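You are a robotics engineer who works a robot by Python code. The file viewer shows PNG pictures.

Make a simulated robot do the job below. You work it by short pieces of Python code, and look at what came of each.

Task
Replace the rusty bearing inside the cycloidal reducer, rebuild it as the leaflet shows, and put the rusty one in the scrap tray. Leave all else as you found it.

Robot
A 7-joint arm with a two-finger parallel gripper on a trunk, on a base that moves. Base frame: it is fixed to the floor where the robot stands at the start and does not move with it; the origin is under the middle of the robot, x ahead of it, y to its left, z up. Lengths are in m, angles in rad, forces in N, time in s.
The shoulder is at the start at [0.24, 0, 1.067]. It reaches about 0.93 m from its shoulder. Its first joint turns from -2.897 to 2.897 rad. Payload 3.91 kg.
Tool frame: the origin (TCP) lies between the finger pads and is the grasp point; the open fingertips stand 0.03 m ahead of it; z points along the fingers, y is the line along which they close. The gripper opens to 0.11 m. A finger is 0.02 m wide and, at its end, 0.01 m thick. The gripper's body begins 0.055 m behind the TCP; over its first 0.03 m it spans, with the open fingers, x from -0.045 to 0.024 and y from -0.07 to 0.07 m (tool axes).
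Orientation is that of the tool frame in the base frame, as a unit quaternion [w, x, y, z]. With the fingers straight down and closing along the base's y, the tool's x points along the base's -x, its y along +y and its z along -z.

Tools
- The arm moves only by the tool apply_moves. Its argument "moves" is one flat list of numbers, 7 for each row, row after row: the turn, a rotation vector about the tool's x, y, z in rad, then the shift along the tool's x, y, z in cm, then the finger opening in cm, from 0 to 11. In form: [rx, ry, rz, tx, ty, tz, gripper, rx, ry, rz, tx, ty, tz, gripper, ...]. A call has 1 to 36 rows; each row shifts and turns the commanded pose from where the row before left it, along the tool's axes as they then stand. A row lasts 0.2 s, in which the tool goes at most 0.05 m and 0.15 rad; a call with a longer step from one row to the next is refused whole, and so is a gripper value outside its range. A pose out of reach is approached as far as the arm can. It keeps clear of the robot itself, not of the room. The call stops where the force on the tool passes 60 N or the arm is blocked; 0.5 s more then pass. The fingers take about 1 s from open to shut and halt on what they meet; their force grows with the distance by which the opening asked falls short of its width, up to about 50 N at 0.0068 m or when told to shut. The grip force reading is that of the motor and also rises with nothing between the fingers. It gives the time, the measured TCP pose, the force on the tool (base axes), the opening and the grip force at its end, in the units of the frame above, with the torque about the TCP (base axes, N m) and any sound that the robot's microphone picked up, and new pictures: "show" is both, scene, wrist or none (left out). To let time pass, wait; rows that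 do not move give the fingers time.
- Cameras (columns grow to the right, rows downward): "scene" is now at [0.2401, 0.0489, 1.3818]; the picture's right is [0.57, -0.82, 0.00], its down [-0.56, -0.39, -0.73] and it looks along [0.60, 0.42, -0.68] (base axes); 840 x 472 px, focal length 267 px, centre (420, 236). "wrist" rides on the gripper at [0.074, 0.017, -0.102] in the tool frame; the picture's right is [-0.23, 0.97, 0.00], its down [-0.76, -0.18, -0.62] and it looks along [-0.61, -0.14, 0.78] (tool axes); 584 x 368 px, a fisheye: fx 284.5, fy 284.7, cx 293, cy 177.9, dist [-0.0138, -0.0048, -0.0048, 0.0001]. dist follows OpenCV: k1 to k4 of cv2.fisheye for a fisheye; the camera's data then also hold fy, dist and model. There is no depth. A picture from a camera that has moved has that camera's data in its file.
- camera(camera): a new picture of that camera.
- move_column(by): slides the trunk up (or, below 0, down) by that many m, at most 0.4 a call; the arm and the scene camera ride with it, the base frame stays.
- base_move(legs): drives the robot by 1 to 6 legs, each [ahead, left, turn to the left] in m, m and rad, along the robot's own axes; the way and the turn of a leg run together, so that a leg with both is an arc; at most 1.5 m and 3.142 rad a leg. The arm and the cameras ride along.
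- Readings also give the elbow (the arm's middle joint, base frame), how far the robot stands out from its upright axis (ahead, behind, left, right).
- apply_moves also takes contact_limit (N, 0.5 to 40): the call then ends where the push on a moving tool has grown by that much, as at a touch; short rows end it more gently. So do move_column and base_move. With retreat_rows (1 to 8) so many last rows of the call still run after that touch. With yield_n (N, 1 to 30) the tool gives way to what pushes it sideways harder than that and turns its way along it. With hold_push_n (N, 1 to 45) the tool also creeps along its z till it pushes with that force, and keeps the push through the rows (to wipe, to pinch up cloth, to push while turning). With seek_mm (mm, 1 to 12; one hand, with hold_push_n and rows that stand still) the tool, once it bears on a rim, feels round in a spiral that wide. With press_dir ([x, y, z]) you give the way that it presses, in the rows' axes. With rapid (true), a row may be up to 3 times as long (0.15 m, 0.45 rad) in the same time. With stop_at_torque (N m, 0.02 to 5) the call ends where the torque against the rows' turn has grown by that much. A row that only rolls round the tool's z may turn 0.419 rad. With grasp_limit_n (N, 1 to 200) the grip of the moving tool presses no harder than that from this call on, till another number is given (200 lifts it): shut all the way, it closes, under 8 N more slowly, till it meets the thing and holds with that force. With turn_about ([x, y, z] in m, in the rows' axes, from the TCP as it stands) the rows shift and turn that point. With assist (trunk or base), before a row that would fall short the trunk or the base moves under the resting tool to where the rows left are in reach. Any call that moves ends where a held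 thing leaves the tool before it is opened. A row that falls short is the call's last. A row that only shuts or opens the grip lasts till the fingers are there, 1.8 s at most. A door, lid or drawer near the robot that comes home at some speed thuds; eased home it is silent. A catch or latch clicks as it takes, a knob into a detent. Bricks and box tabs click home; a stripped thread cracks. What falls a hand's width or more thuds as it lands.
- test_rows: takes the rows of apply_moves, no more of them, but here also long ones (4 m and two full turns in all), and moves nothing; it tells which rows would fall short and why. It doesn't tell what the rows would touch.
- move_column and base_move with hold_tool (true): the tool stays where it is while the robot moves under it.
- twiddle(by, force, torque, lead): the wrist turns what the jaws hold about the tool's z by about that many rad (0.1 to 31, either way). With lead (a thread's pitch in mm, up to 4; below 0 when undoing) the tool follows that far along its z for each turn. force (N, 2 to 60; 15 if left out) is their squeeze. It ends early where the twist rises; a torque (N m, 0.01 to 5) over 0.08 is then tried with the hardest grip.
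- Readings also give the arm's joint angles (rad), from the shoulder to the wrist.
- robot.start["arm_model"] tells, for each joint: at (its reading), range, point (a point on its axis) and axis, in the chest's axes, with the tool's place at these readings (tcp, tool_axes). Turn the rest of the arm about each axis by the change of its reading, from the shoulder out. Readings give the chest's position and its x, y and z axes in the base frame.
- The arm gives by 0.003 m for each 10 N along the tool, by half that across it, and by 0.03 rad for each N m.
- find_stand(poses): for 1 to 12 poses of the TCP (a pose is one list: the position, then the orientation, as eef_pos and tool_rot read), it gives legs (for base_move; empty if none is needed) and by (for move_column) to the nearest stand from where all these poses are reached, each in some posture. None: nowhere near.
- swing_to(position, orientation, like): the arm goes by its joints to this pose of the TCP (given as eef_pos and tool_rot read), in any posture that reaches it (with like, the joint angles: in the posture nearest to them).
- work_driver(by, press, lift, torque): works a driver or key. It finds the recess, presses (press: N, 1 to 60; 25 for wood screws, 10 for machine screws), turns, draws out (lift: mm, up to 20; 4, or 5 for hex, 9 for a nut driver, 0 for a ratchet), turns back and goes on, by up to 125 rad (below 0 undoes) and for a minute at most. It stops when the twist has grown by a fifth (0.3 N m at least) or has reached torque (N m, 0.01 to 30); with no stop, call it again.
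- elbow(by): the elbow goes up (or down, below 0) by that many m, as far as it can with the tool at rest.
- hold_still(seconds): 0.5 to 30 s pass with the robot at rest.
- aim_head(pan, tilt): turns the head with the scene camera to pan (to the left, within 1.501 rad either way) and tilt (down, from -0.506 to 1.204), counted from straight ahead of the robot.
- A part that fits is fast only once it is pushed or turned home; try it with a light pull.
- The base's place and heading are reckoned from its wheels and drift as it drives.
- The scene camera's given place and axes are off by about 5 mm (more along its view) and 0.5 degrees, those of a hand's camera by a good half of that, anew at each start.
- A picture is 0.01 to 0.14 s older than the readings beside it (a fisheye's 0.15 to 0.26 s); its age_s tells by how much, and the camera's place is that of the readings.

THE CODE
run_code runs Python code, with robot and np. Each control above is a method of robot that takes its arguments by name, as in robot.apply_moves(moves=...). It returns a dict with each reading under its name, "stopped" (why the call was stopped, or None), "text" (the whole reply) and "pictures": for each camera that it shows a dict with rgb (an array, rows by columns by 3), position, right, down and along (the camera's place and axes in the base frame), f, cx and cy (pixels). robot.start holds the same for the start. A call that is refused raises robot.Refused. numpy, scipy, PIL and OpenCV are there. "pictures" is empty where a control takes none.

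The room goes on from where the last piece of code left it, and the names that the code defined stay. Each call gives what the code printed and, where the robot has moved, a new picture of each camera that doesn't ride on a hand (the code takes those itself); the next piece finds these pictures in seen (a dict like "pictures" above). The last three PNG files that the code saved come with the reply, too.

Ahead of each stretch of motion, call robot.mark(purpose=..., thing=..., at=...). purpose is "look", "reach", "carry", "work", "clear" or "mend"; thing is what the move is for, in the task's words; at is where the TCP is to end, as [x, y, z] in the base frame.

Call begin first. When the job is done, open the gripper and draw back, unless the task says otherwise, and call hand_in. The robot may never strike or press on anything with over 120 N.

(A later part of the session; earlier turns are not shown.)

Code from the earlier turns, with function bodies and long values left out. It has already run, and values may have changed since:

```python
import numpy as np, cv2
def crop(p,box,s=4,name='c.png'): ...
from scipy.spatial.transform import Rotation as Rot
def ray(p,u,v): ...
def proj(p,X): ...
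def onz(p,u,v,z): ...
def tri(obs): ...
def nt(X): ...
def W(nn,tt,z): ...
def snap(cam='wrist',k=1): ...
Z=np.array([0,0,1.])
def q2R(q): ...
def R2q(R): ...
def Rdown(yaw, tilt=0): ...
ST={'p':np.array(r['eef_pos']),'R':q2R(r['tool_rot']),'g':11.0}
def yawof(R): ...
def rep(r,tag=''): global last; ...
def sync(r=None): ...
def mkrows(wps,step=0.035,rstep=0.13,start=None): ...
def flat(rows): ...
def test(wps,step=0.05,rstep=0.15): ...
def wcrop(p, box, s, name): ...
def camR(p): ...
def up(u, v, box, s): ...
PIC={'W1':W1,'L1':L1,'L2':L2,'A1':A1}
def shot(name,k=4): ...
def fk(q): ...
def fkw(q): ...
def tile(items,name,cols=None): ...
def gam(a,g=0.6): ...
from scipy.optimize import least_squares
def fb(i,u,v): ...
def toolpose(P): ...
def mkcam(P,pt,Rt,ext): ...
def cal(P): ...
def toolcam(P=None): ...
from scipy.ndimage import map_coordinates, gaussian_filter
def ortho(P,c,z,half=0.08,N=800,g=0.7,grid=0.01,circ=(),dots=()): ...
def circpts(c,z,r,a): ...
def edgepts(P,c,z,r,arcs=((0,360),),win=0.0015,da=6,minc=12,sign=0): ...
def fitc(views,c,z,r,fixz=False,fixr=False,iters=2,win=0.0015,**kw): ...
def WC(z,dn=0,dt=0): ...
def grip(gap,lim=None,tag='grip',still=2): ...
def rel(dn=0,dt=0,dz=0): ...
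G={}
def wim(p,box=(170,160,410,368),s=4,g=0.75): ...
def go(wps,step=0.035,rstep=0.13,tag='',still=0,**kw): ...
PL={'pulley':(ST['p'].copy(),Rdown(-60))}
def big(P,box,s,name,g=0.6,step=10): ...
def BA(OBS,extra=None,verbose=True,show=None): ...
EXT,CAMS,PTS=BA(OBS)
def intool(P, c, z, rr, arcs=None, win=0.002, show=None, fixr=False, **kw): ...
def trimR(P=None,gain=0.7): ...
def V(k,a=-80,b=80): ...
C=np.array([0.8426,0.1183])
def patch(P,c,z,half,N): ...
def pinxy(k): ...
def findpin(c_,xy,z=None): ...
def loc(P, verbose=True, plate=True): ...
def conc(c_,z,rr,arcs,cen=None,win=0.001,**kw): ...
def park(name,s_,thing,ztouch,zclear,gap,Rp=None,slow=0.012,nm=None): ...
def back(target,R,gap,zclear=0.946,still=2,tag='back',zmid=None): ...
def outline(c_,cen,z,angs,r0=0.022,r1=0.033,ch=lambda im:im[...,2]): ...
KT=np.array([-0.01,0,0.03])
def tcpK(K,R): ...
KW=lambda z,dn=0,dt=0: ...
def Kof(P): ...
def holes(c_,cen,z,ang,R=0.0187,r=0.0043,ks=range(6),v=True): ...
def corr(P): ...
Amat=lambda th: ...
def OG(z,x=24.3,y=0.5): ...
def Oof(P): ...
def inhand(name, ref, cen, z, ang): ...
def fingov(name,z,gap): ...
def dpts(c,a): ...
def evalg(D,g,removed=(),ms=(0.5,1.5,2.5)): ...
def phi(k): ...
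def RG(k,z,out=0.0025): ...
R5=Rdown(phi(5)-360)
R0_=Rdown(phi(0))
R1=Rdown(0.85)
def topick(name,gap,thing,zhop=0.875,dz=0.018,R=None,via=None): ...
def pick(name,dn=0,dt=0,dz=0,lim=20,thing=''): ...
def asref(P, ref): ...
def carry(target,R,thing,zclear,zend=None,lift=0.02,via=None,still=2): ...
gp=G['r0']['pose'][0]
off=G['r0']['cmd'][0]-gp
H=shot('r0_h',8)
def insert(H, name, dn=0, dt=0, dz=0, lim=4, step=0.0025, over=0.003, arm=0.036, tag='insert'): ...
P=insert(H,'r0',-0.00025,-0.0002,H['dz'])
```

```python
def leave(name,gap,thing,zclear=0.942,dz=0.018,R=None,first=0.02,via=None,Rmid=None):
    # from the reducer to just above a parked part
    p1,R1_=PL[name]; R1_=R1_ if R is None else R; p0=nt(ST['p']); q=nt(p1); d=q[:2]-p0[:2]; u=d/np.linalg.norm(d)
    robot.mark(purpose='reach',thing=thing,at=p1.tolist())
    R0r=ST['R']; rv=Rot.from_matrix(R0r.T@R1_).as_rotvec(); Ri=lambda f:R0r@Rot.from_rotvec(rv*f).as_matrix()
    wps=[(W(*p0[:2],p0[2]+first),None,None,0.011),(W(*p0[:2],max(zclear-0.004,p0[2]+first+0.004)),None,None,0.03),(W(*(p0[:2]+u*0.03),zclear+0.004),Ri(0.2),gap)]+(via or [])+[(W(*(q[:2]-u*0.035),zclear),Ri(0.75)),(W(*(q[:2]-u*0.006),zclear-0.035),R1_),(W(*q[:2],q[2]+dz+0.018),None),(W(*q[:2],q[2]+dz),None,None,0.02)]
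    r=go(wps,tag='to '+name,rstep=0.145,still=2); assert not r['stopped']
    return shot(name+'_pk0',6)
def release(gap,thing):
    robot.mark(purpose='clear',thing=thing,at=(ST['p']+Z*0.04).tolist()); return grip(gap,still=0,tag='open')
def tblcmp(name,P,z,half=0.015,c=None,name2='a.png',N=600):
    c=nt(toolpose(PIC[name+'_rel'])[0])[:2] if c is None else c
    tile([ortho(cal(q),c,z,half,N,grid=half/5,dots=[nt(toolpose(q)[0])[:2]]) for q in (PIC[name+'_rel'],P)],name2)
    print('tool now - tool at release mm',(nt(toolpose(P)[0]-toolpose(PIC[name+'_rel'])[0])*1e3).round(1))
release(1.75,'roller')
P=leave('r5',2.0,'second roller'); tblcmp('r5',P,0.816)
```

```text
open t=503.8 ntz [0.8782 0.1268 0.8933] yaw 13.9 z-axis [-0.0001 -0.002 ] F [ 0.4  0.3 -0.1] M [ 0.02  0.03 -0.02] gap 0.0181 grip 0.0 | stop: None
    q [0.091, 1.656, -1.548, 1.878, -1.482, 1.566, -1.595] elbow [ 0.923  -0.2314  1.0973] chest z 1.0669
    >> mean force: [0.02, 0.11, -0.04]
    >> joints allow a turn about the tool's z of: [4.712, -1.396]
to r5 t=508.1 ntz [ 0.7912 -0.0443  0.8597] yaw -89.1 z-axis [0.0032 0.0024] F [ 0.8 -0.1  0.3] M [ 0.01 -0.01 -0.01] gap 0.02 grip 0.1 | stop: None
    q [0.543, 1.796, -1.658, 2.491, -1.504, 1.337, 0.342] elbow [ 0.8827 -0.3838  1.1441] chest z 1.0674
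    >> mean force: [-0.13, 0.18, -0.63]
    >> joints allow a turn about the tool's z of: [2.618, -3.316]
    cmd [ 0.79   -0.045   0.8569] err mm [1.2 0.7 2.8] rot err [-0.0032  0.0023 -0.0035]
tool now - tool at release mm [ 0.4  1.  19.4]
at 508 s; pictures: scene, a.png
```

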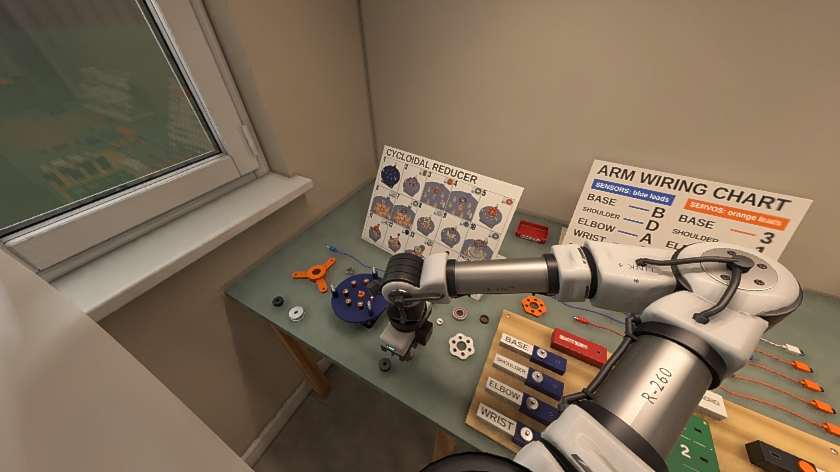

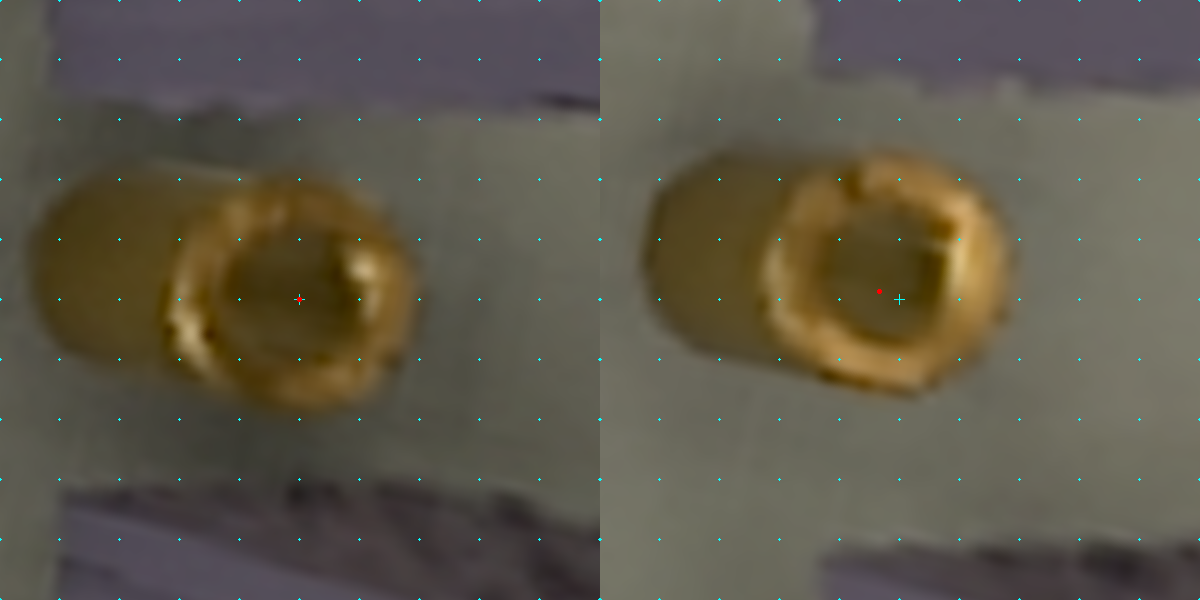

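```python
P=pick('r5',0.0006,-0.0005,-0.001)
P['dz']=toolpose(P)[0][2]-toolpose(PIC['r5_set'])[0][2]; print('dz',P['dz'],'gap',last['finger_gap'])
assert abs(last['finger_gap']-0.011)<0.001
gp=G['r5']['pose'][0]; off=W(-0.001,0.0005,0)
r=carry(W(*nt(gp+off)[:2],gp[2]+0.0195),R5,'second roller',0.946,zend=gp[2])
H=shot('r5_h',8); H['dz']=P['dz']; loc(H); print('tool - ref mm',(nt(H['loc'][0]-gp)*1e3).round(2))
tile([ortho(asref(q,'r5_g'),pinxy(5),0.870,0.012,600,grid=0.002,circ=[(*pinxy(5),0.0058)]) for q in (PIC['r5_g'],PIC['r5_p1'],H)],'a.png')
```

```text
down t=509.4 ntz [ 0.7912 -0.0446  0.8392] yaw -89.0 z-axis [0.002 0.004] F [ 0.1  0.8 -0.4] M [-0.01  0.01  0.  ] gap 0.02 grip 0.1 | stop: None
    q [0.529, 1.773, -1.723, 2.487, -1.569, 1.316, 0.354] elbow [ 0.8819 -0.3821  1.1324] chest z 1.0674
    >> joints allow a turn about the tool's z of: [2.618, -3.316]
    cmd [ 0.7906 -0.0455  0.8379] err mm [0.6 0.9 1.3] rot err [-0.0021  0.004  -0.0047]
grip t=511.0 ntz [ 0.7912 -0.0445  0.8392] yaw -89.0 z-axis [0.002 0.004] F [ 0.3 -0.8 -0.1] M [ 0.04  0.01 -0.03] gap 0.0109 grip 23.3 | stop: None
    q [0.529, 1.773, -1.723, 2.487, -1.569, 1.316, 0.354] elbow [ 0.8845 -0.3801  1.1316] chest z 1.0674
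    >> mean force: [-0.15, 0.08, -0.02]
    >> joints allow a turn about the tool's z of: [2.618, -3.316]
dz -0.0007988622219201602 gap 0.0109
carry t=513.9 ntz [0.8428 0.0835 0.9124] yaw -89.1 z-axis [-0.0056  0.0008] F [-0.7 -0.3  0.2] M [-0.01 -0.01  0.04] gap 0.0109 grip 23.0 | stop: None
    q [0.202, 1.854, -1.599, 2.07, -1.328, 1.41, 0.257] elbow [ 0.9035 -0.2672  1.1677] chest z 1.0674
    >> mean force: [0.1, 0.54, -0.45]
    >> joints allow a turn about the tool's z of: [2.793, -3.316]
    cmd [0.842  0.0833 0.9125] err mm [ 0.8  0.2 -0.1] rot err [ 0.0056  0.0009 -0.0035]
loc: pins 4 edge 40 shift mm [ 0.3  -0.42 -0.02] rot [-0.6  0.2  0.8] tool-C mm [  0.58 -35.58] z 0.9131 yaw -89.07 tilt [-5.1  0.3] cost 3.8
tool - ref mm [ 0.23 -0.12 20.04]
at 514 s; pictures: scene, a.png
```

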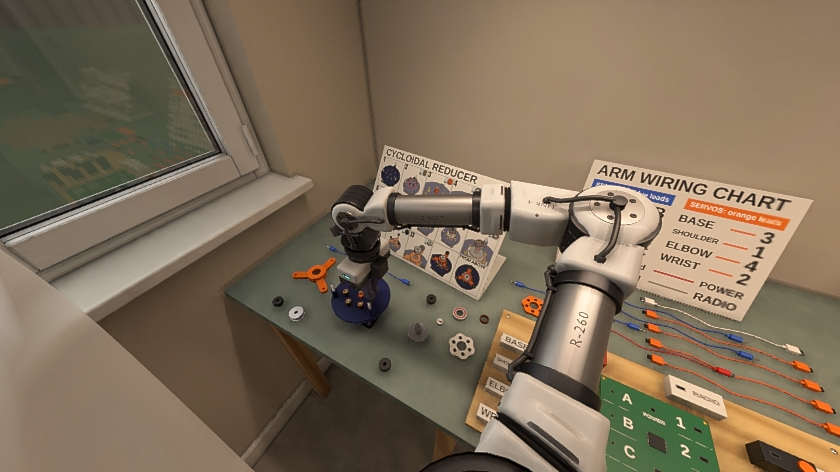

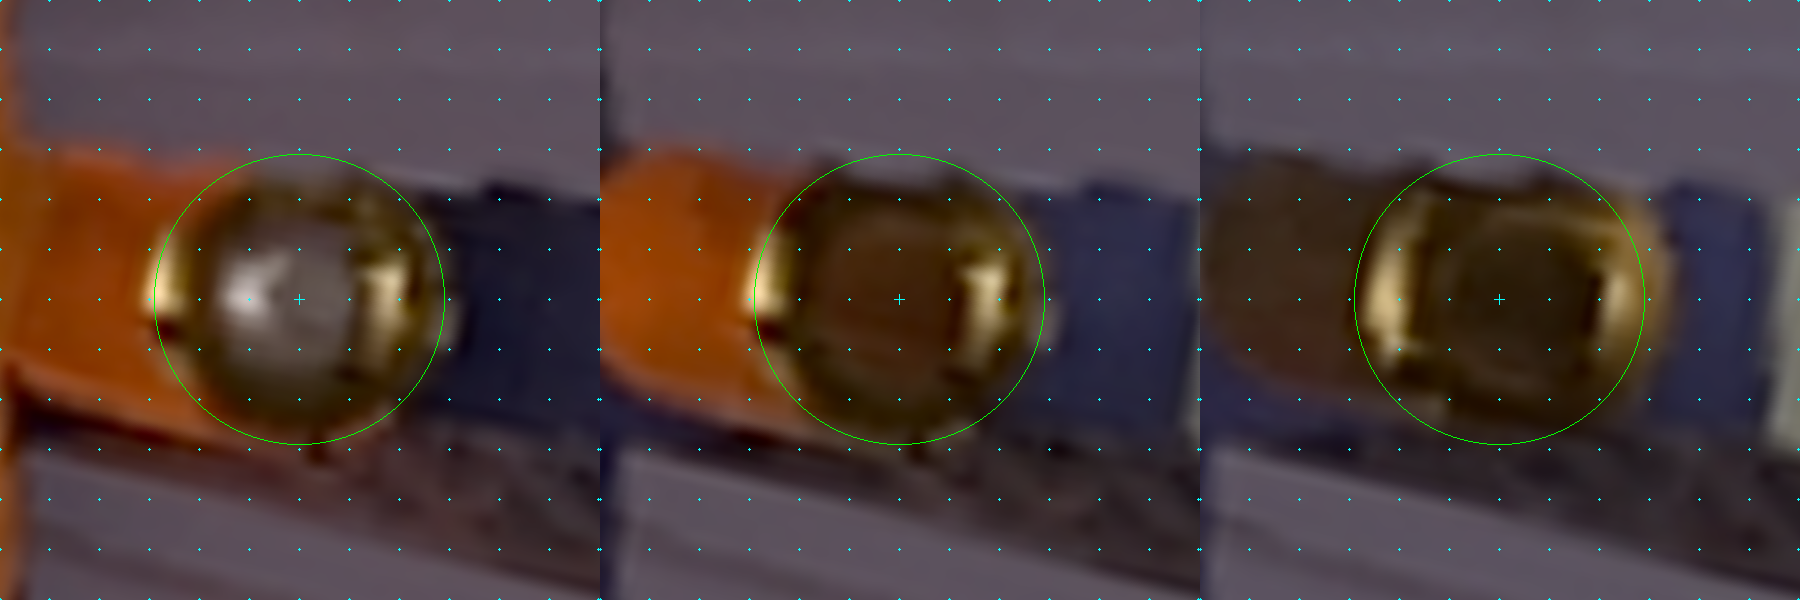

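```python
robot.mark(purpose='work',thing='second roller',at=gp.tolist())
P=insert(H,'r5',0.0,-0.0011,H['dz'])
wim(P,(200,190,380,340),5).save('w.png')
SPARE=np.array([1.1555,-0.3438])
wpsS=[(rel(dz=0.02),None,None,0.011),(W(*nt(ST['p'])[:2],0.938),None,None,0.03),(W(0.86,0.03,0.948),Rdown(-75),3.4),(W(0.98,-0.21,0.945),Rdown(-30)),(W(1.12,-0.32,0.915),R1),(W(1.152,-0.342,0.88),None),(W(*SPARE,0.853),None,None,0.02)]
test(wpsS)
```

```text
lateral corr mm [-0.24  1.15] depth mm 20.8
insert t=515.4 ntz [0.8424 0.0851 0.9087] yaw -89.1 z-axis [-0.0028  0.0004] F [ 0.3  0.7 -0.8] M [-0.01  0.01  0.  ] gap 0.0109 grip 23.7 | stop: stopped in row 5: the force on the tool changed by as much as was asked; the commanded pose now lies on the row's line, as far along as the tool got
    q [0.197, 1.848, -1.609, 2.068, -1.339, 1.403, 0.26] elbow [ 0.9082 -0.2688  1.1657] chest z 1.0674
    >> joints allow a turn about the tool's z of: [2.793, -3.316]
    >> stopped in row 5: the force on the tool changed by as much as was asked; the commanded pose now lies on the row's line, as far along as the tool got
    cmd [0.8417 0.0845 0.9087] err mm [0.6 0.6 0. ] rot err [ 0.0028  0.0005 -0.0035]
loc: pins 4 edge 41 shift mm [-0.42  0.26  0.09] rot [-0.7  0.5  1. ] tool-C mm [  0.3  -34.23] z 0.9085 yaw -89.05 tilt [-3.7  0.7] cost 4.6
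tool - seated ref mm [-0.06  1.23 16.24]
19 every row is in reach
at 515 s; pictures: scene, w.png
```

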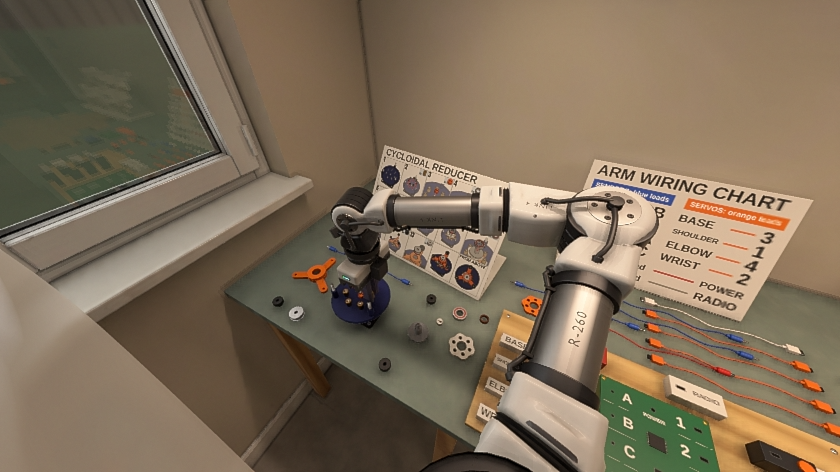

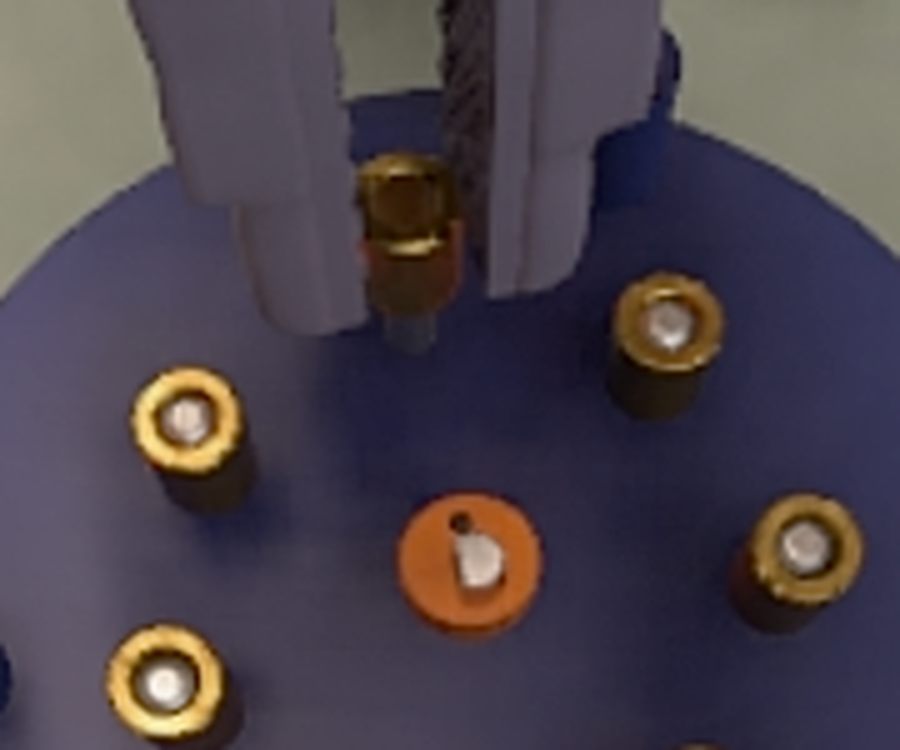

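```python
def seek(push=6,mm=2.5,rows=3,tag='seek',**kw):
    r=robot.apply_moves(moves=flat([[0]*6+[ST['g']]]*rows),hold_push_n=push,seek_mm=mm,**kw); rep(r,tag)
    return r
def resync(P,off=None):
    p,R=toolpose(P); ST['p']=p.copy()
r=seek()
P=shot('r5_in2',8); loc(P); print('tool - seated ref mm',(nt(P['loc'][0]-gp)*1e3).round(2))
wim(P,(200,190,380,340),5).save('w.png')
```

```text
seek t=522.1 ntz [0.8432 0.0827 0.8948] yaw -89.0 z-axis [-0.0079  0.014 ] F [-0.3  0.8  0.7] M [ 0.03  0.06 -0.01] gap 0.0109 grip 23.3 | stop: stopped in row 3: it sank and bears again, or is held from two sides; the commanded pose is now the measured one
    q [0.199, 1.829, -1.637, 2.077, -1.372, 1.375, 0.262] elbow [ 0.9097 -0.2673  1.1556] chest z 1.0673
    >> mean force: [0.67, 0.44, 4.15]
    >> joints allow a turn about the tool's z of: [2.793, -3.142]
    >> the tool went since the first touch: [0.0007, -0.0004, 0.0001]
    >> stopped in row 3: it sank and bears again, or is held from two sides; the commanded pose is now the measured one
loc: pins 5 edge 40 shift mm [-0.33  1.32 -1.41] rot [-0.6  0.1  0.6] tool-C mm [  0.96 -34.66] z 0.8928 yaw -89.01 tilt [-7.3 12.5] cost 7.3
tool - seated ref mm [ 0.6   0.8  -0.19]
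at 522 s; pictures: scene, w.png
```

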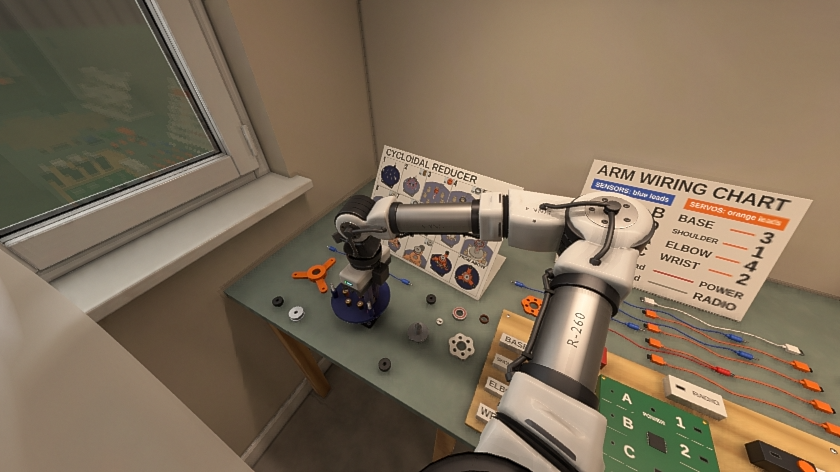

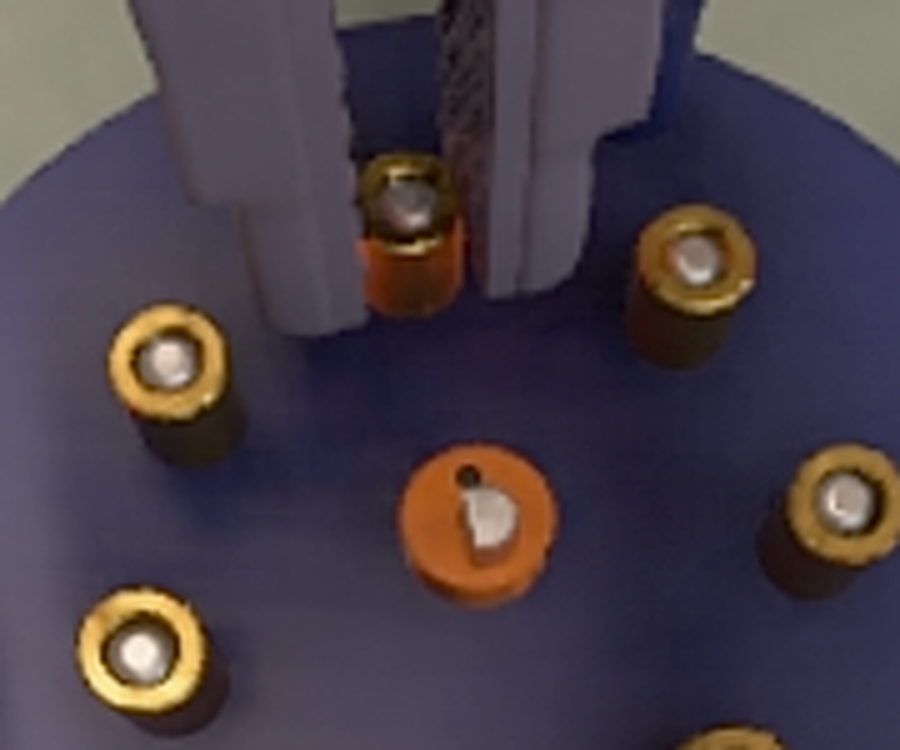

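```python
def resync(P): ST['p'],ST['R']=[x.copy() for x in toolpose(P)]
resync(P)
release(1.75,'second roller')
robot.mark(purpose='reach',thing='spare bearing',at=W(*SPARE,0.8315).tolist())
wpsS[0]=(rel(dz=0.02),R5,None,0.011); wpsS[1]=(W(*nt(ST['p'])[:2],0.938),None,None,0.03)
r=go(wpsS,tag='toSpare',rstep=0.145,still=2)
P=shot('sp0',8); c_=cal(P)
wim(P,(150,130,450,368),4).save('w.png')
ortho(c_,SPARE,0.808,0.02,800,grid=0.005,dots=[nt(toolpose(P)[0])[:2]],circ=[(*SPARE,0.011)]).save('a.png')
```

```text
open t=522.6 ntz [0.8448 0.0825 0.8934] yaw -89.0 z-axis [-0.0079  0.014 ] F [-0.1  0.3 -0.7] M [ 0.03  0.02 -0.03] gap 0.0177 grip 0.0 | stop: None
    q [0.202, 1.829, -1.637, 2.079, -1.372, 1.375, 0.26] elbow [ 0.9084 -0.2729  1.1564] chest z 1.0674
    >> mean force: [-1.0, 0.8, 0.08]
    >> joints allow a turn about the tool's z of: [2.793, -3.142]
toSpare t=527.7 ntz [ 1.1547 -0.3409  0.8528] yaw 0.9 z-axis [0. 0.] F [ 0.5  0.  -0.1] M [0.   0.01 0.01] gap 0.0338 grip 0.0 | stop: None
    q [0.859, 1.559, -1.58, 1.365, -1.581, 1.559, -2.653] elbow [ 0.8228 -0.4836  1.0634] chest z 1.0674
    >> mean force: [0.33, -0.31, -0.42]
    >> joints allow a turn about the tool's z of: [5.585, -0.349]
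    cmd [ 1.1555 -0.3438  0.853 ] err mm [-0.8  2.9 -0.2] rot err [ 0.      0.     -0.0016]
at 528 s; pictures: scene, w.png, a.png
```

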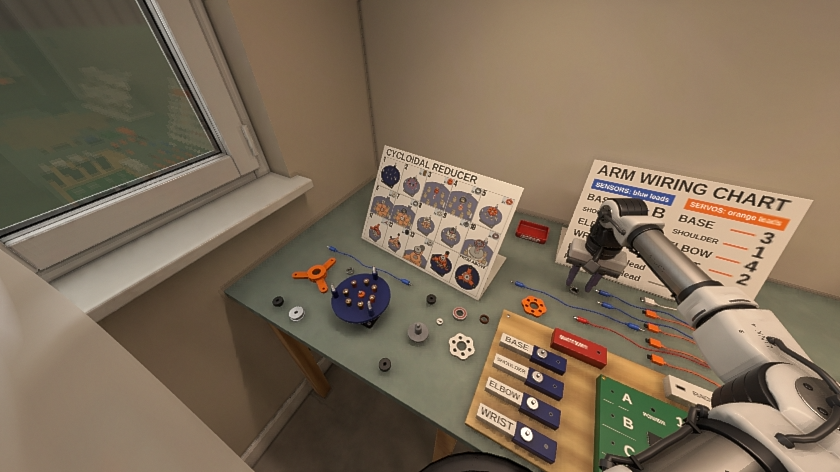

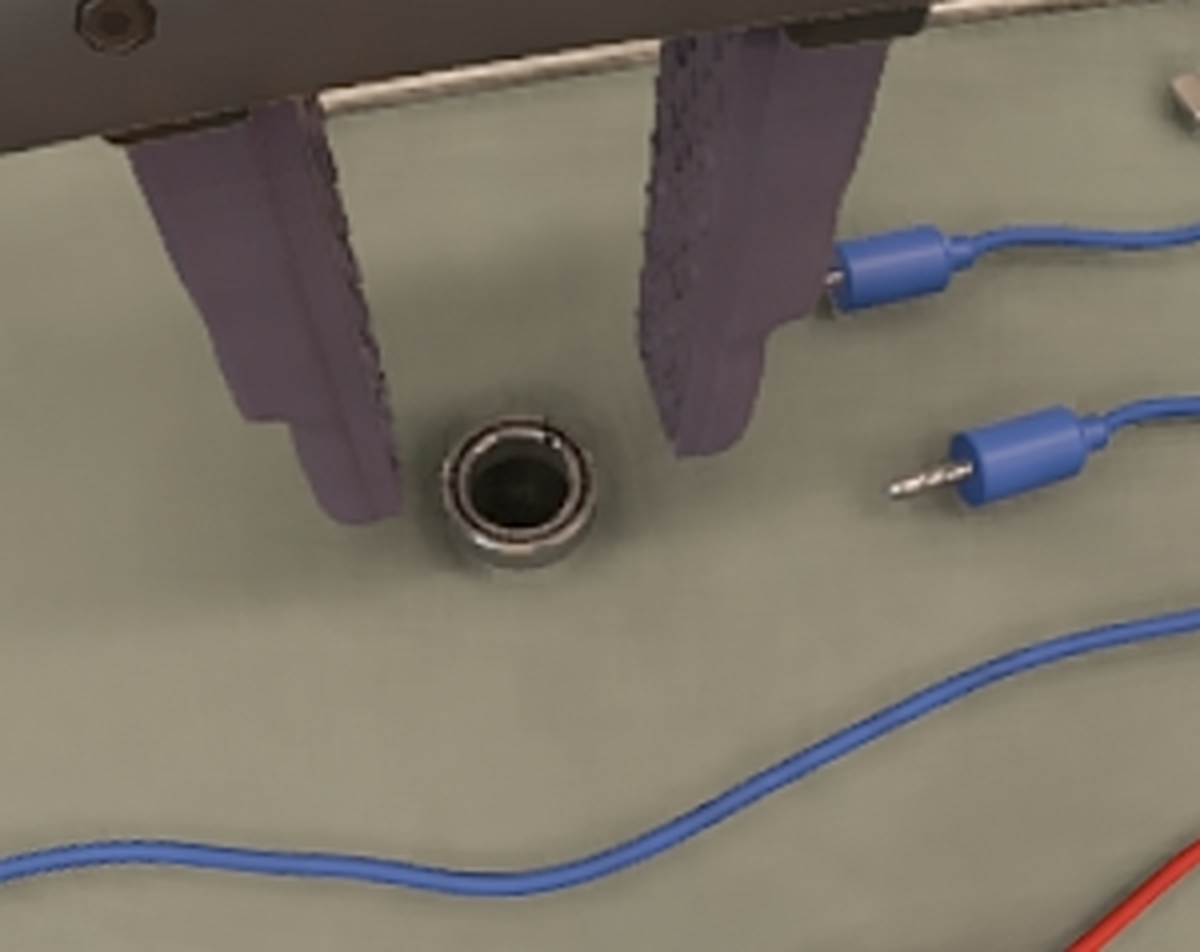

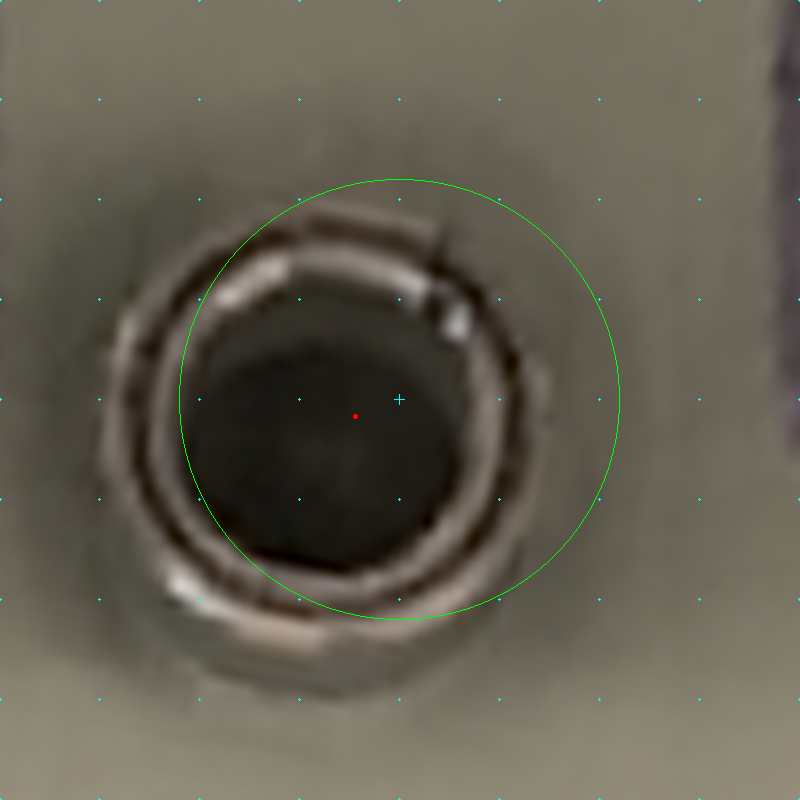

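```python
def ring(c_,cen,z,r0=0.0095,win=0.0013,arcs=((0,360),),dark=True,ch=None):
    img=c_['rgb'].astype(float).mean(2) if ch is None else ch(c_['rgb'].astype(float)); x=np.array([*cen,r0])
    if not dark: img=-img
    for it in range(4):
        Q=[]
        for a in np.radians(np.concatenate([np.arange(u,v,6) for u,v in arcs])):
            rs=x[2]+np.linspace(-win,win,27); u=np.array([np.cos(a),np.sin(a)])
            uv=proj(c_,W(*x[:2],z)+rs[:,None]*W(*u,0)); pr=gaussian_filter(map_coordinates(img,[uv[:,1],uv[:,0]],order=1),1.5); i=pr.argmin()
            if 2<i<24 and min(pr[:i].max(),pr[i:].max())-pr[i]>4: Q.append(x[:2]+rs[i]*u)
        Q=np.array(Q); s=least_squares(lambda y:np.r_[(np.linalg.norm(Q-y[:2],axis=1)-y[2])/.0002,(y[2]-r0)/.0003],x,loss='cauchy',x_scale=1e-3); x=s.x
    print('ring',x,'-C mm',((x[:2]-C)*1e3).round(2),'n',len(Q),'med %.2f'%(np.median(np.abs(s.fun))*.2)); return x
x=ring(cal(P),SPARE+[-0.001,0.0037],0.808); d=x[:2]-nt(toolpose(P)[0])[:2]; print(d)
PL['spare']=(W(*SPARE,0.832),R1)
P=pick('spare',d[0],d[1],0,lim=28); zp=toolpose(P)[0][2]; print('grip z',zp,'gap',last['finger_gap'])
assert abs(last['finger_gap']-0.0213)<0.001
CAM1=C+[0.0,-0.0018]
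r=carry(W(*CAM1,zp+0.054+0.0125)+W(-0.0005,-0.001,0),R1,'spare bearing',0.944,zend=zp+0.054,via=[(W(0.97,-0.19,0.946),None)])
H=shot('sp_h',8); c_=loc(H); ztop=H['loc'][0][2]-(zp-0.808)
x=ring(c_,nt(H['loc'][0])[:2],ztop); print('top z',ztop)
tile([ortho(c_,C,ztop,0.02,700,grid=0.005,circ=[tuple(x)]),wim(H,(205,180,365,320),5)],'a.png')
for k in ('r0_h','r0_in','r5_h','r5_in2'):
    q=mkcam(PIC[k],*PIC[k]['loc'],EXT); xx=fitc([V(k,-100,100)[1:] and (q,V(k,-100,100)[1])],CAM1,0.862,0.0075,fixz=True,win=0.001,sign=-1); print(k,(xx[:2]-C)*1e3)
```

```text
ring [ 1.1545 -0.3402  0.0095] -C mm [ 311.88 -458.48] n 60 med 0.09
[-0.0002  0.0014]
down t=529.1 ntz [ 1.155  -0.3396  0.8313] yaw 0.9 z-axis [0. 0.] F [-0.2 -1.4 -0.5] M [ 0.04 -0.03  0.02] gap 0.0338 grip 0.1 | stop: None
    q [0.855, 1.532, -1.604, 1.36, -1.604, 1.531, -2.653] elbow [ 0.821  -0.4825  1.0531] chest z 1.0674
    >> joints allow a turn about the tool's z of: [5.585, -0.349]
    cmd [ 1.1553 -0.3424  0.832 ] err mm [-0.3  2.8 -0.7] rot err [ 0.      0.     -0.0016]
grip t=530.7 ntz [ 1.155  -0.3397  0.8313] yaw 0.9 z-axis [0. 0.] F [ 0.4  0.1 -0.3] M [ 0.01 -0.03 -0.01] gap 0.0213 grip 24.0 | stop: None
    q [0.855, 1.532, -1.604, 1.36, -1.604, 1.531, -2.653] elbow [ 0.821  -0.4825  1.0531] chest z 1.0674
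    >> mean force: [-0.01, 0.01, -0.54]
    >> joints allow a turn about the tool's z of: [5.585, -0.349]
grip z 0.8317472046752936 gap 0.0213
carry t=536.7 ntz [0.8423 0.1164 0.8966] yaw 0.9 z-axis [0. 0.] F [-1.   0.3 -0.6] M [0.   0.   0.01] gap 0.0213 grip 24.7 | stop: None
    q [0.103, 1.712, -1.585, 1.993, -1.447, 1.501, -1.272] elbow [ 0.9188 -0.2343  1.1214] chest z 1.0718
    >> mean force: [0.52, 0.02, -0.06]
    >> joints allow a turn about the tool's z of: [4.363, -1.745]
    cmd [0.8421 0.1155 0.8982] err mm [ 0.2  0.9 -1.6] rot err [ 0.      0.     -0.0016]
loc: pins 4 edge 27 shift mm [-1.07 -1.08 -0.94] rot [ 1.3 -0.2  1. ] tool-C mm [-0.37 -2.88] z 0.8962 yaw 0.96 tilt [1.3 1.3] cost 8.5
ring [0.8427 0.1156 0.0095] -C mm [ 0.07 -2.68] n 60 med 0.00
top z 0.8724088795413711
circle [0.8427 0.116  0.862  0.0075] n [34] med err mm 0.05
r0_h [ 0.0789 -2.2937]
circle [0.8426 0.1162 0.862  0.0075] n [34] med err mm 0.05
r0_in [ 0.0145 -2.146 ]
circle [0.8428 0.1162 0.862  0.0075] n [34] med err mm 0.07
r5_h [ 0.2088 -2.0928]
circle [0.8428 0.1161 0.862  0.0074] n [34] med err mm 0.05
r5_in2 [ 0.1925 -2.2138]
at 537 s; pictures: scene, a.png
```

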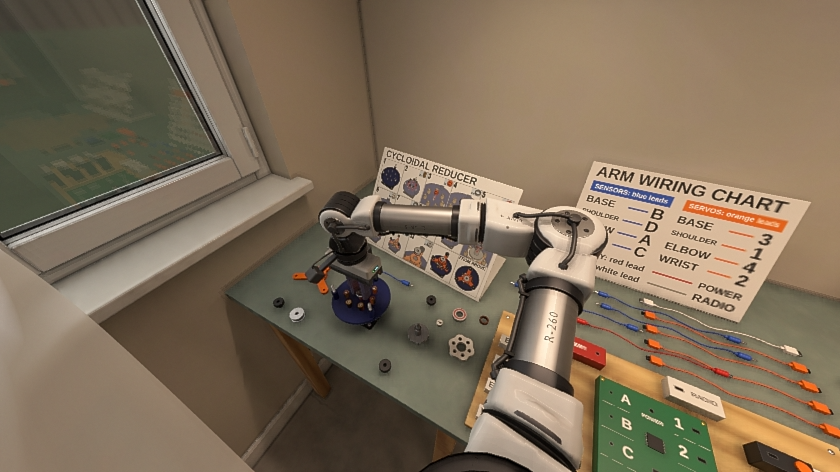

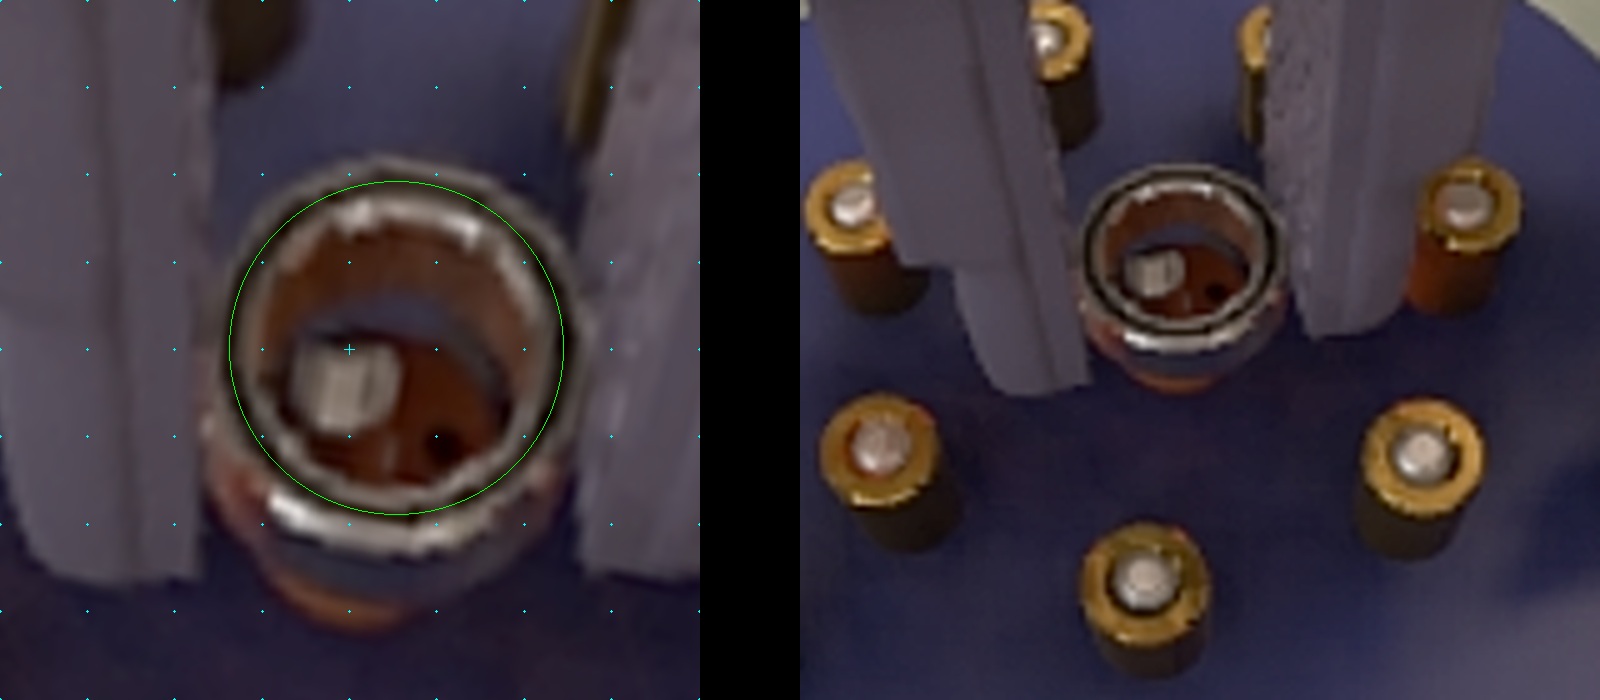

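```python
print(KT)
wim(H).save('a.png')
```

```text
[-0.01  0.    0.03]
at 537 s; pictures: a.png
```

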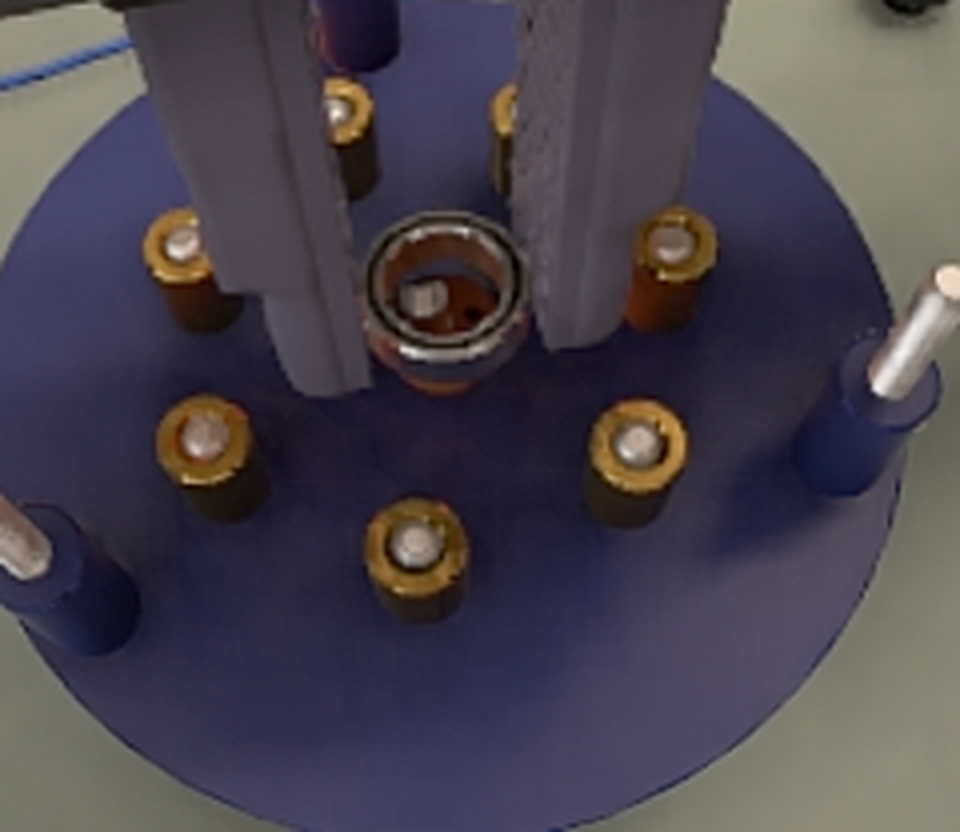

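```python
robot.mark(purpose='carry',thing='spare bearing',at=WC(0.8857,0.0001,-0.0022).tolist())
r=go([(rel(0,0.0005,-0.0005),None),(rel(0,0.0005,-0.0135),None,None,0.002)],tag='insert',contact_limit=4)
P=shot('sp_in',8); c_=loc(P); wim(P).save('a.png')
zt=P['loc'][0][2]; print('bearing top z', zt-0.8317+0.808)
x=ring(c_,C+[0.0001,-0.0022],zt-0.8317+0.808)
```

```text
insert t=538.3 ntz [0.8415 0.1173 0.8922] yaw 0.9 z-axis [-0.0003 -0.002 ] F [-0.1  0.3  1.3] M [-0.01  0.04 -0.01] gap 0.0213 grip 24.6 | stop: stopped in row 6: the force on the tool changed by as much as was asked; the commanded pose now lies on the row's line, as far along as the tool got
    q [0.099, 1.709, -1.592, 1.99, -1.454, 1.497, -1.272] elbow [ 0.9202 -0.2382  1.1188] chest z 1.0718
    >> joints allow a turn about the tool's z of: [4.363, -1.745]
    >> stopped in row 6: the force on the tool changed by as much as was asked; the commanded pose now lies on the row's line, as far along as the tool got
    cmd [0.8421 0.116  0.8922] err mm [-0.6  1.3  0. ] rot err [ 0.002   0.0003 -0.0016]
loc: pins 4 edge 29 shift mm [ 0.05 -0.83 -0.35] rot [ 1.6 -0.2  1.5] tool-C mm [ 0.14 -1.68] z 0.8923 yaw 0.93 tilt [1.2 0.2] cost 8.7
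bearing top z 0.8686122812784841
ring [0.8432 0.1168 0.0095] -C mm [ 0.56 -1.5 ] n 60 med 0.02
at 538 s; pictures: scene, a.png
```

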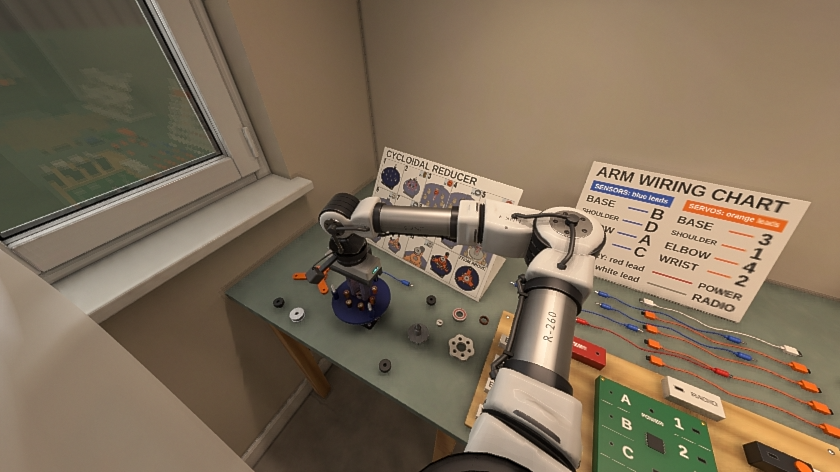

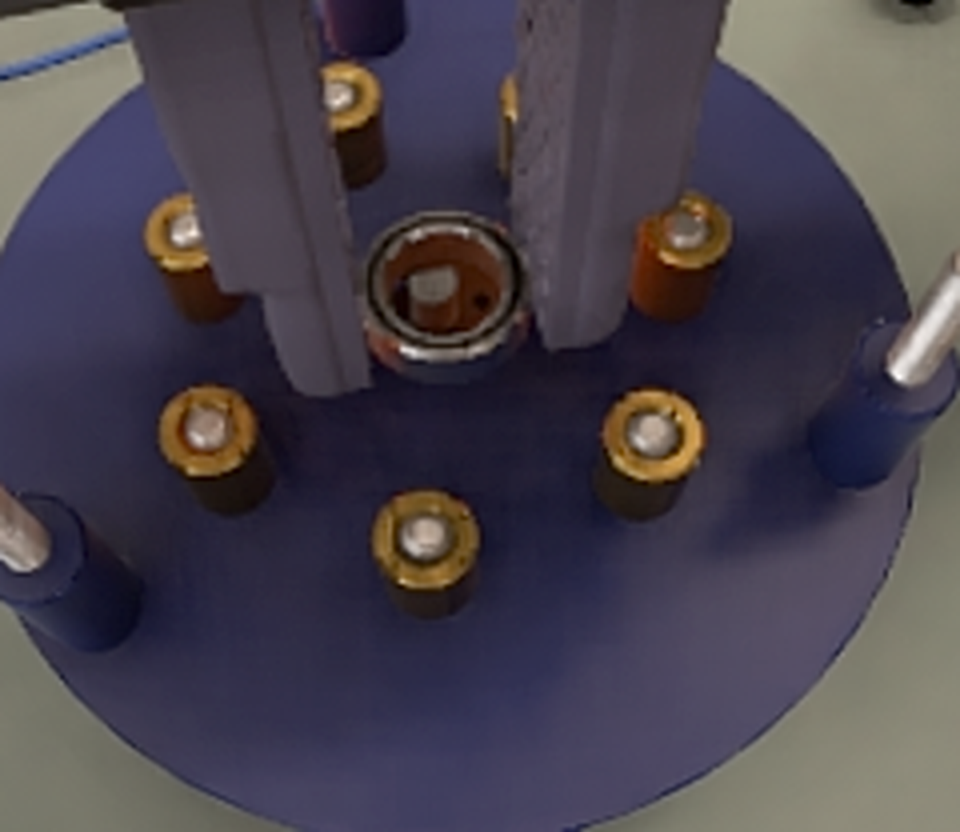

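```python
robot.mark(purpose='work',thing='spare bearing',at=WC(0.8857,0.0001,-0.0022).tolist())
r=seek(6,2.0)
P=shot('sp_in2',8); c_=loc(P); wim(P).save('a.png'); resync(P)
zt=P['loc'][0][2]; print('bearing top z', zt-0.8317+0.808)
x=ring(c_,C+[0.0001,-0.0022],zt-0.8317+0.808)
print(PIC['ru_g']['loc'][0][2], PL['rusty'][0][2])
```

```text
seek t=543.1 ntz [0.8413 0.1154 0.886 ] yaw 0.9 z-axis [-0.0003 -0.002 ] F [0.1 0.7 0.4] M [ 0.01 -0.    0.  ] gap 0.0213 grip 24.4 | stop: stopped in row 3: it sank and bears again, or is held from two sides; the commanded pose is now the measured one
    q [0.101, 1.702, -1.606, 1.995, -1.468, 1.487, -1.269] elbow [ 0.9218 -0.2368  1.1158] chest z 1.0717
    >> mean force: [0.41, 0.08, 4.41]
    >> joints allow a turn about the tool's z of: [4.363, -1.745]
    >> the tool went since the first touch: [0.0006, -0.0018, -0.0075]
    >> stopped in row 3: it sank and bears again, or is held from two sides; the commanded pose is now the measured one
loc: pins 3 edge 28 shift mm [ 0.05  0.08 -0.42] rot [ 1.7 -0.4  0.4] tool-C mm [-0.39 -3.12] z 0.8850 yaw 0.88 tilt [2.3 0.6] cost 5.1
bearing top z 0.8612946270830157
ring [0.8427 0.1154 0.0095] -C mm [ 0.12 -2.93] n 60 med 0.10
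0.8852473110315634 0.8318
at 543 s; pictures: scene, a.png
```

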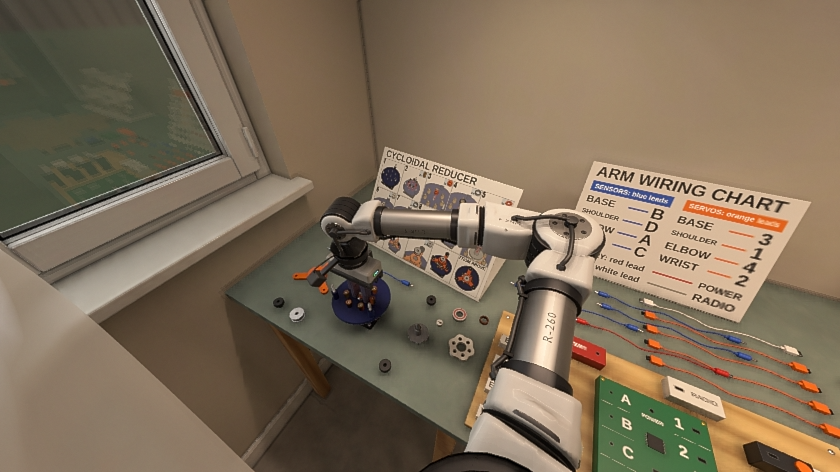

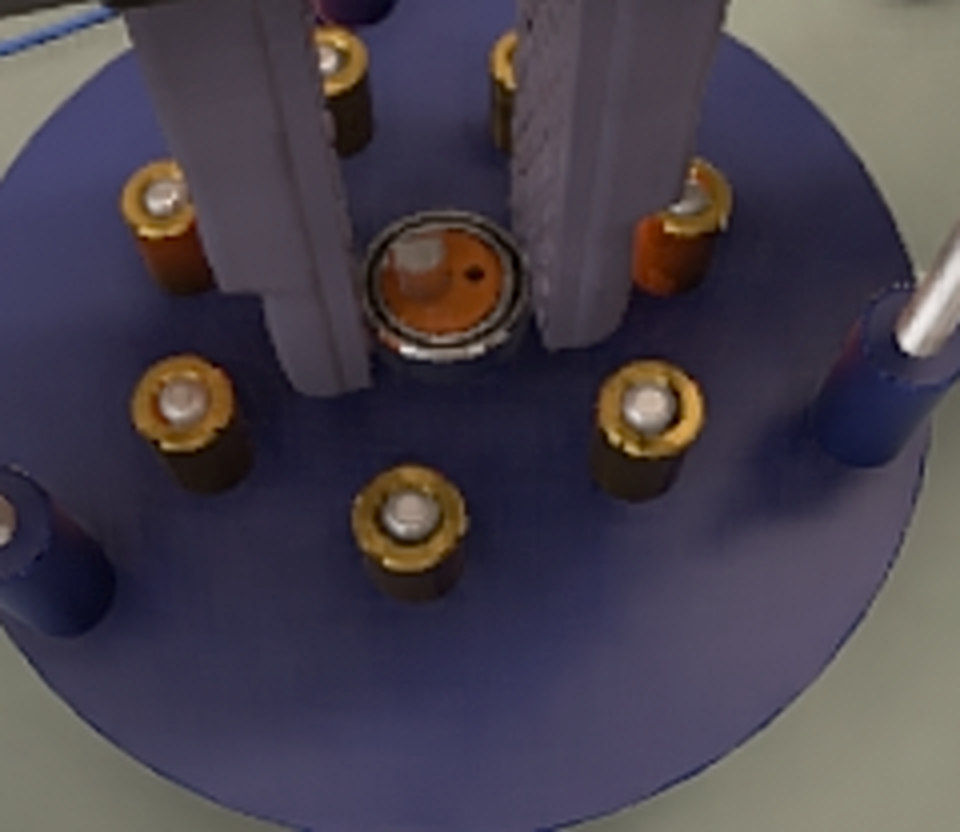

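```python
print(list(PIC.keys())); print(G.keys()); print({k:(nt(v[0]).round(4),round(yawof(v[1]),1)) for k,v in PL.items()})
for k in ['orange_set','orange_rel']:
    P=PIC[k]; print(k,nt(toolpose(P)[0]),yawof(toolpose(P)[1]),P['q'])
P=PIC['orange_rel']; c_=cal(P)
tile([ortho(c_,(1.0525,-0.2555),0.808,0.06,700),wim(P,s=3)],'a.png')
tile([wim(PIC['d2_g'],s=3),wim(PIC['white_rel'],s=3)],'b.png')
```

```text
['W1', 'L1', 'L2', 'A1', 'A2', 'A3', 'pul_g', 'pul_p1', 'pul_p2', 'pul_set', 'pul_rel', 'nA0', 'nA0b', 'nA1', 'nA2', 'nA3', 'nA_set', 'nA_rel', 'nB0', 'nB3', 'nB4', 'nB_set', 'nB_rel', 'nC0', 'nC3', 'nC_set', 'nC_rel', 'cv0', 'cv1', 'cv_g', 'cv_p1', 'cv_set', 'cv_rel', 'bg0', 'bg1', 'bg_g', 'bg_p1', 'bigbrg_set', 'bigbrg_rel', 'of0', 'of1', 'of_g', 'of_p1', 'flange_set', 'flange_rel', 'd20', 'd21', 'd22', 'd2_g', 'd2_p1', 'white_set', 'white_rel', 'b20', 'b21', 'b2_g', 'b2_p1', 'brg2_set', 'brg2_rel', 'c20', 'c21', 'c2_g', 'c2_p1', 'cam2_set', 'cam2_rel', 'o0', 'o1', 'o_g', 'o_p1', 'o2', 'r50', 'r5_g', 'r5_p1', 'r5_set', 'r5_rel', 'r00', 'r0_g', 'r0_p1', 'r0_set', 'r0_rel', 'o3', 'o4', 'o_g2', 'o_p2', 'o5', 'o_g3', 'o_p3', 'o_p4', 'orange_set', 'orange_rel', 'ru0', 'ru_g', 'ru_p1', 'rusty_set', 'rusty_rel', 'r0_pk0', 'r0_pk1', 'r0_h', 'r0_in', 'r5_pk0', 'r5_pk1', 'r5_h', 'r5_in', 'r5_in2', 'sp0', 'spare_pk1', 'sp_h', 'sp_in', 'sp_in2']
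dict_keys(['pulley', 'nutA', 'nutB', 'nutC', 'cover', 'bigbrg', 'flange', 'white', 'brg2', 'cam2', 'orange', 'r5', 'r0', 'rusty'])
{'pulley': (array([0.749 , 0.2497, 0.8314]), np.float64(-60.0)), 'nutA': (array([0.748 , 0.315 , 0.8398]), np.float64(80.6)), 'nutB': (array([ 0.94  , -0.02  ,  0.8401]), np.float64(10.0)), 'nutC': (array([ 0.748 , -0.01  ,  0.8377]), np.float64(40.0)), 'cover': (array([0.865 , 0.3   , 0.8405]), np.float64(1.0)), 'bigbrg': (array([ 0.94  , -0.1   ,  0.8315]), np.float64(1.0)), 'flange': (array([ 0.845 , -0.035 ,  0.8519]), np.float64(1.0)), 'white': (array([ 0.865 , -0.149 ,  0.8348]), np.float64(-89.2)), 'brg2': (array([0.92  , 0.23  , 0.8312]), np.float64(-89.2)), 'cam2': (array([ 0.897 , -0.066 ,  0.8312]), np.float64(-89.2)), 'r5': (array([ 0.79  , -0.045 ,  0.8389]), np.float64(-89.3)), 'r0': (array([ 0.89  , -0.005 ,  0.8421]), np.float64(13.6)), 'orange': (array([ 1.058 , -0.255 ,  0.8324]), np.float64(0.0)), 'rusty': (array([ 0.955 , -0.157 ,  0.8318]), np.float64(0.8)), 'spare': (array([ 1.1555, -0.3438,  0.832 ]), np.float64(0.8))}
orange_set [ 1.06   -0.2558  0.8325] 0.07887105295659204 [0.946, 1.503, -1.59, 1.806, -1.637, 1.573, -2.281]
orange_rel [ 1.0601 -0.2559  0.8325] 0.07908820283324922 [0.946, 1.503, -1.59, 1.806, -1.637, 1.573, -2.281]
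at 543 s; pictures: a.png, b.png
```

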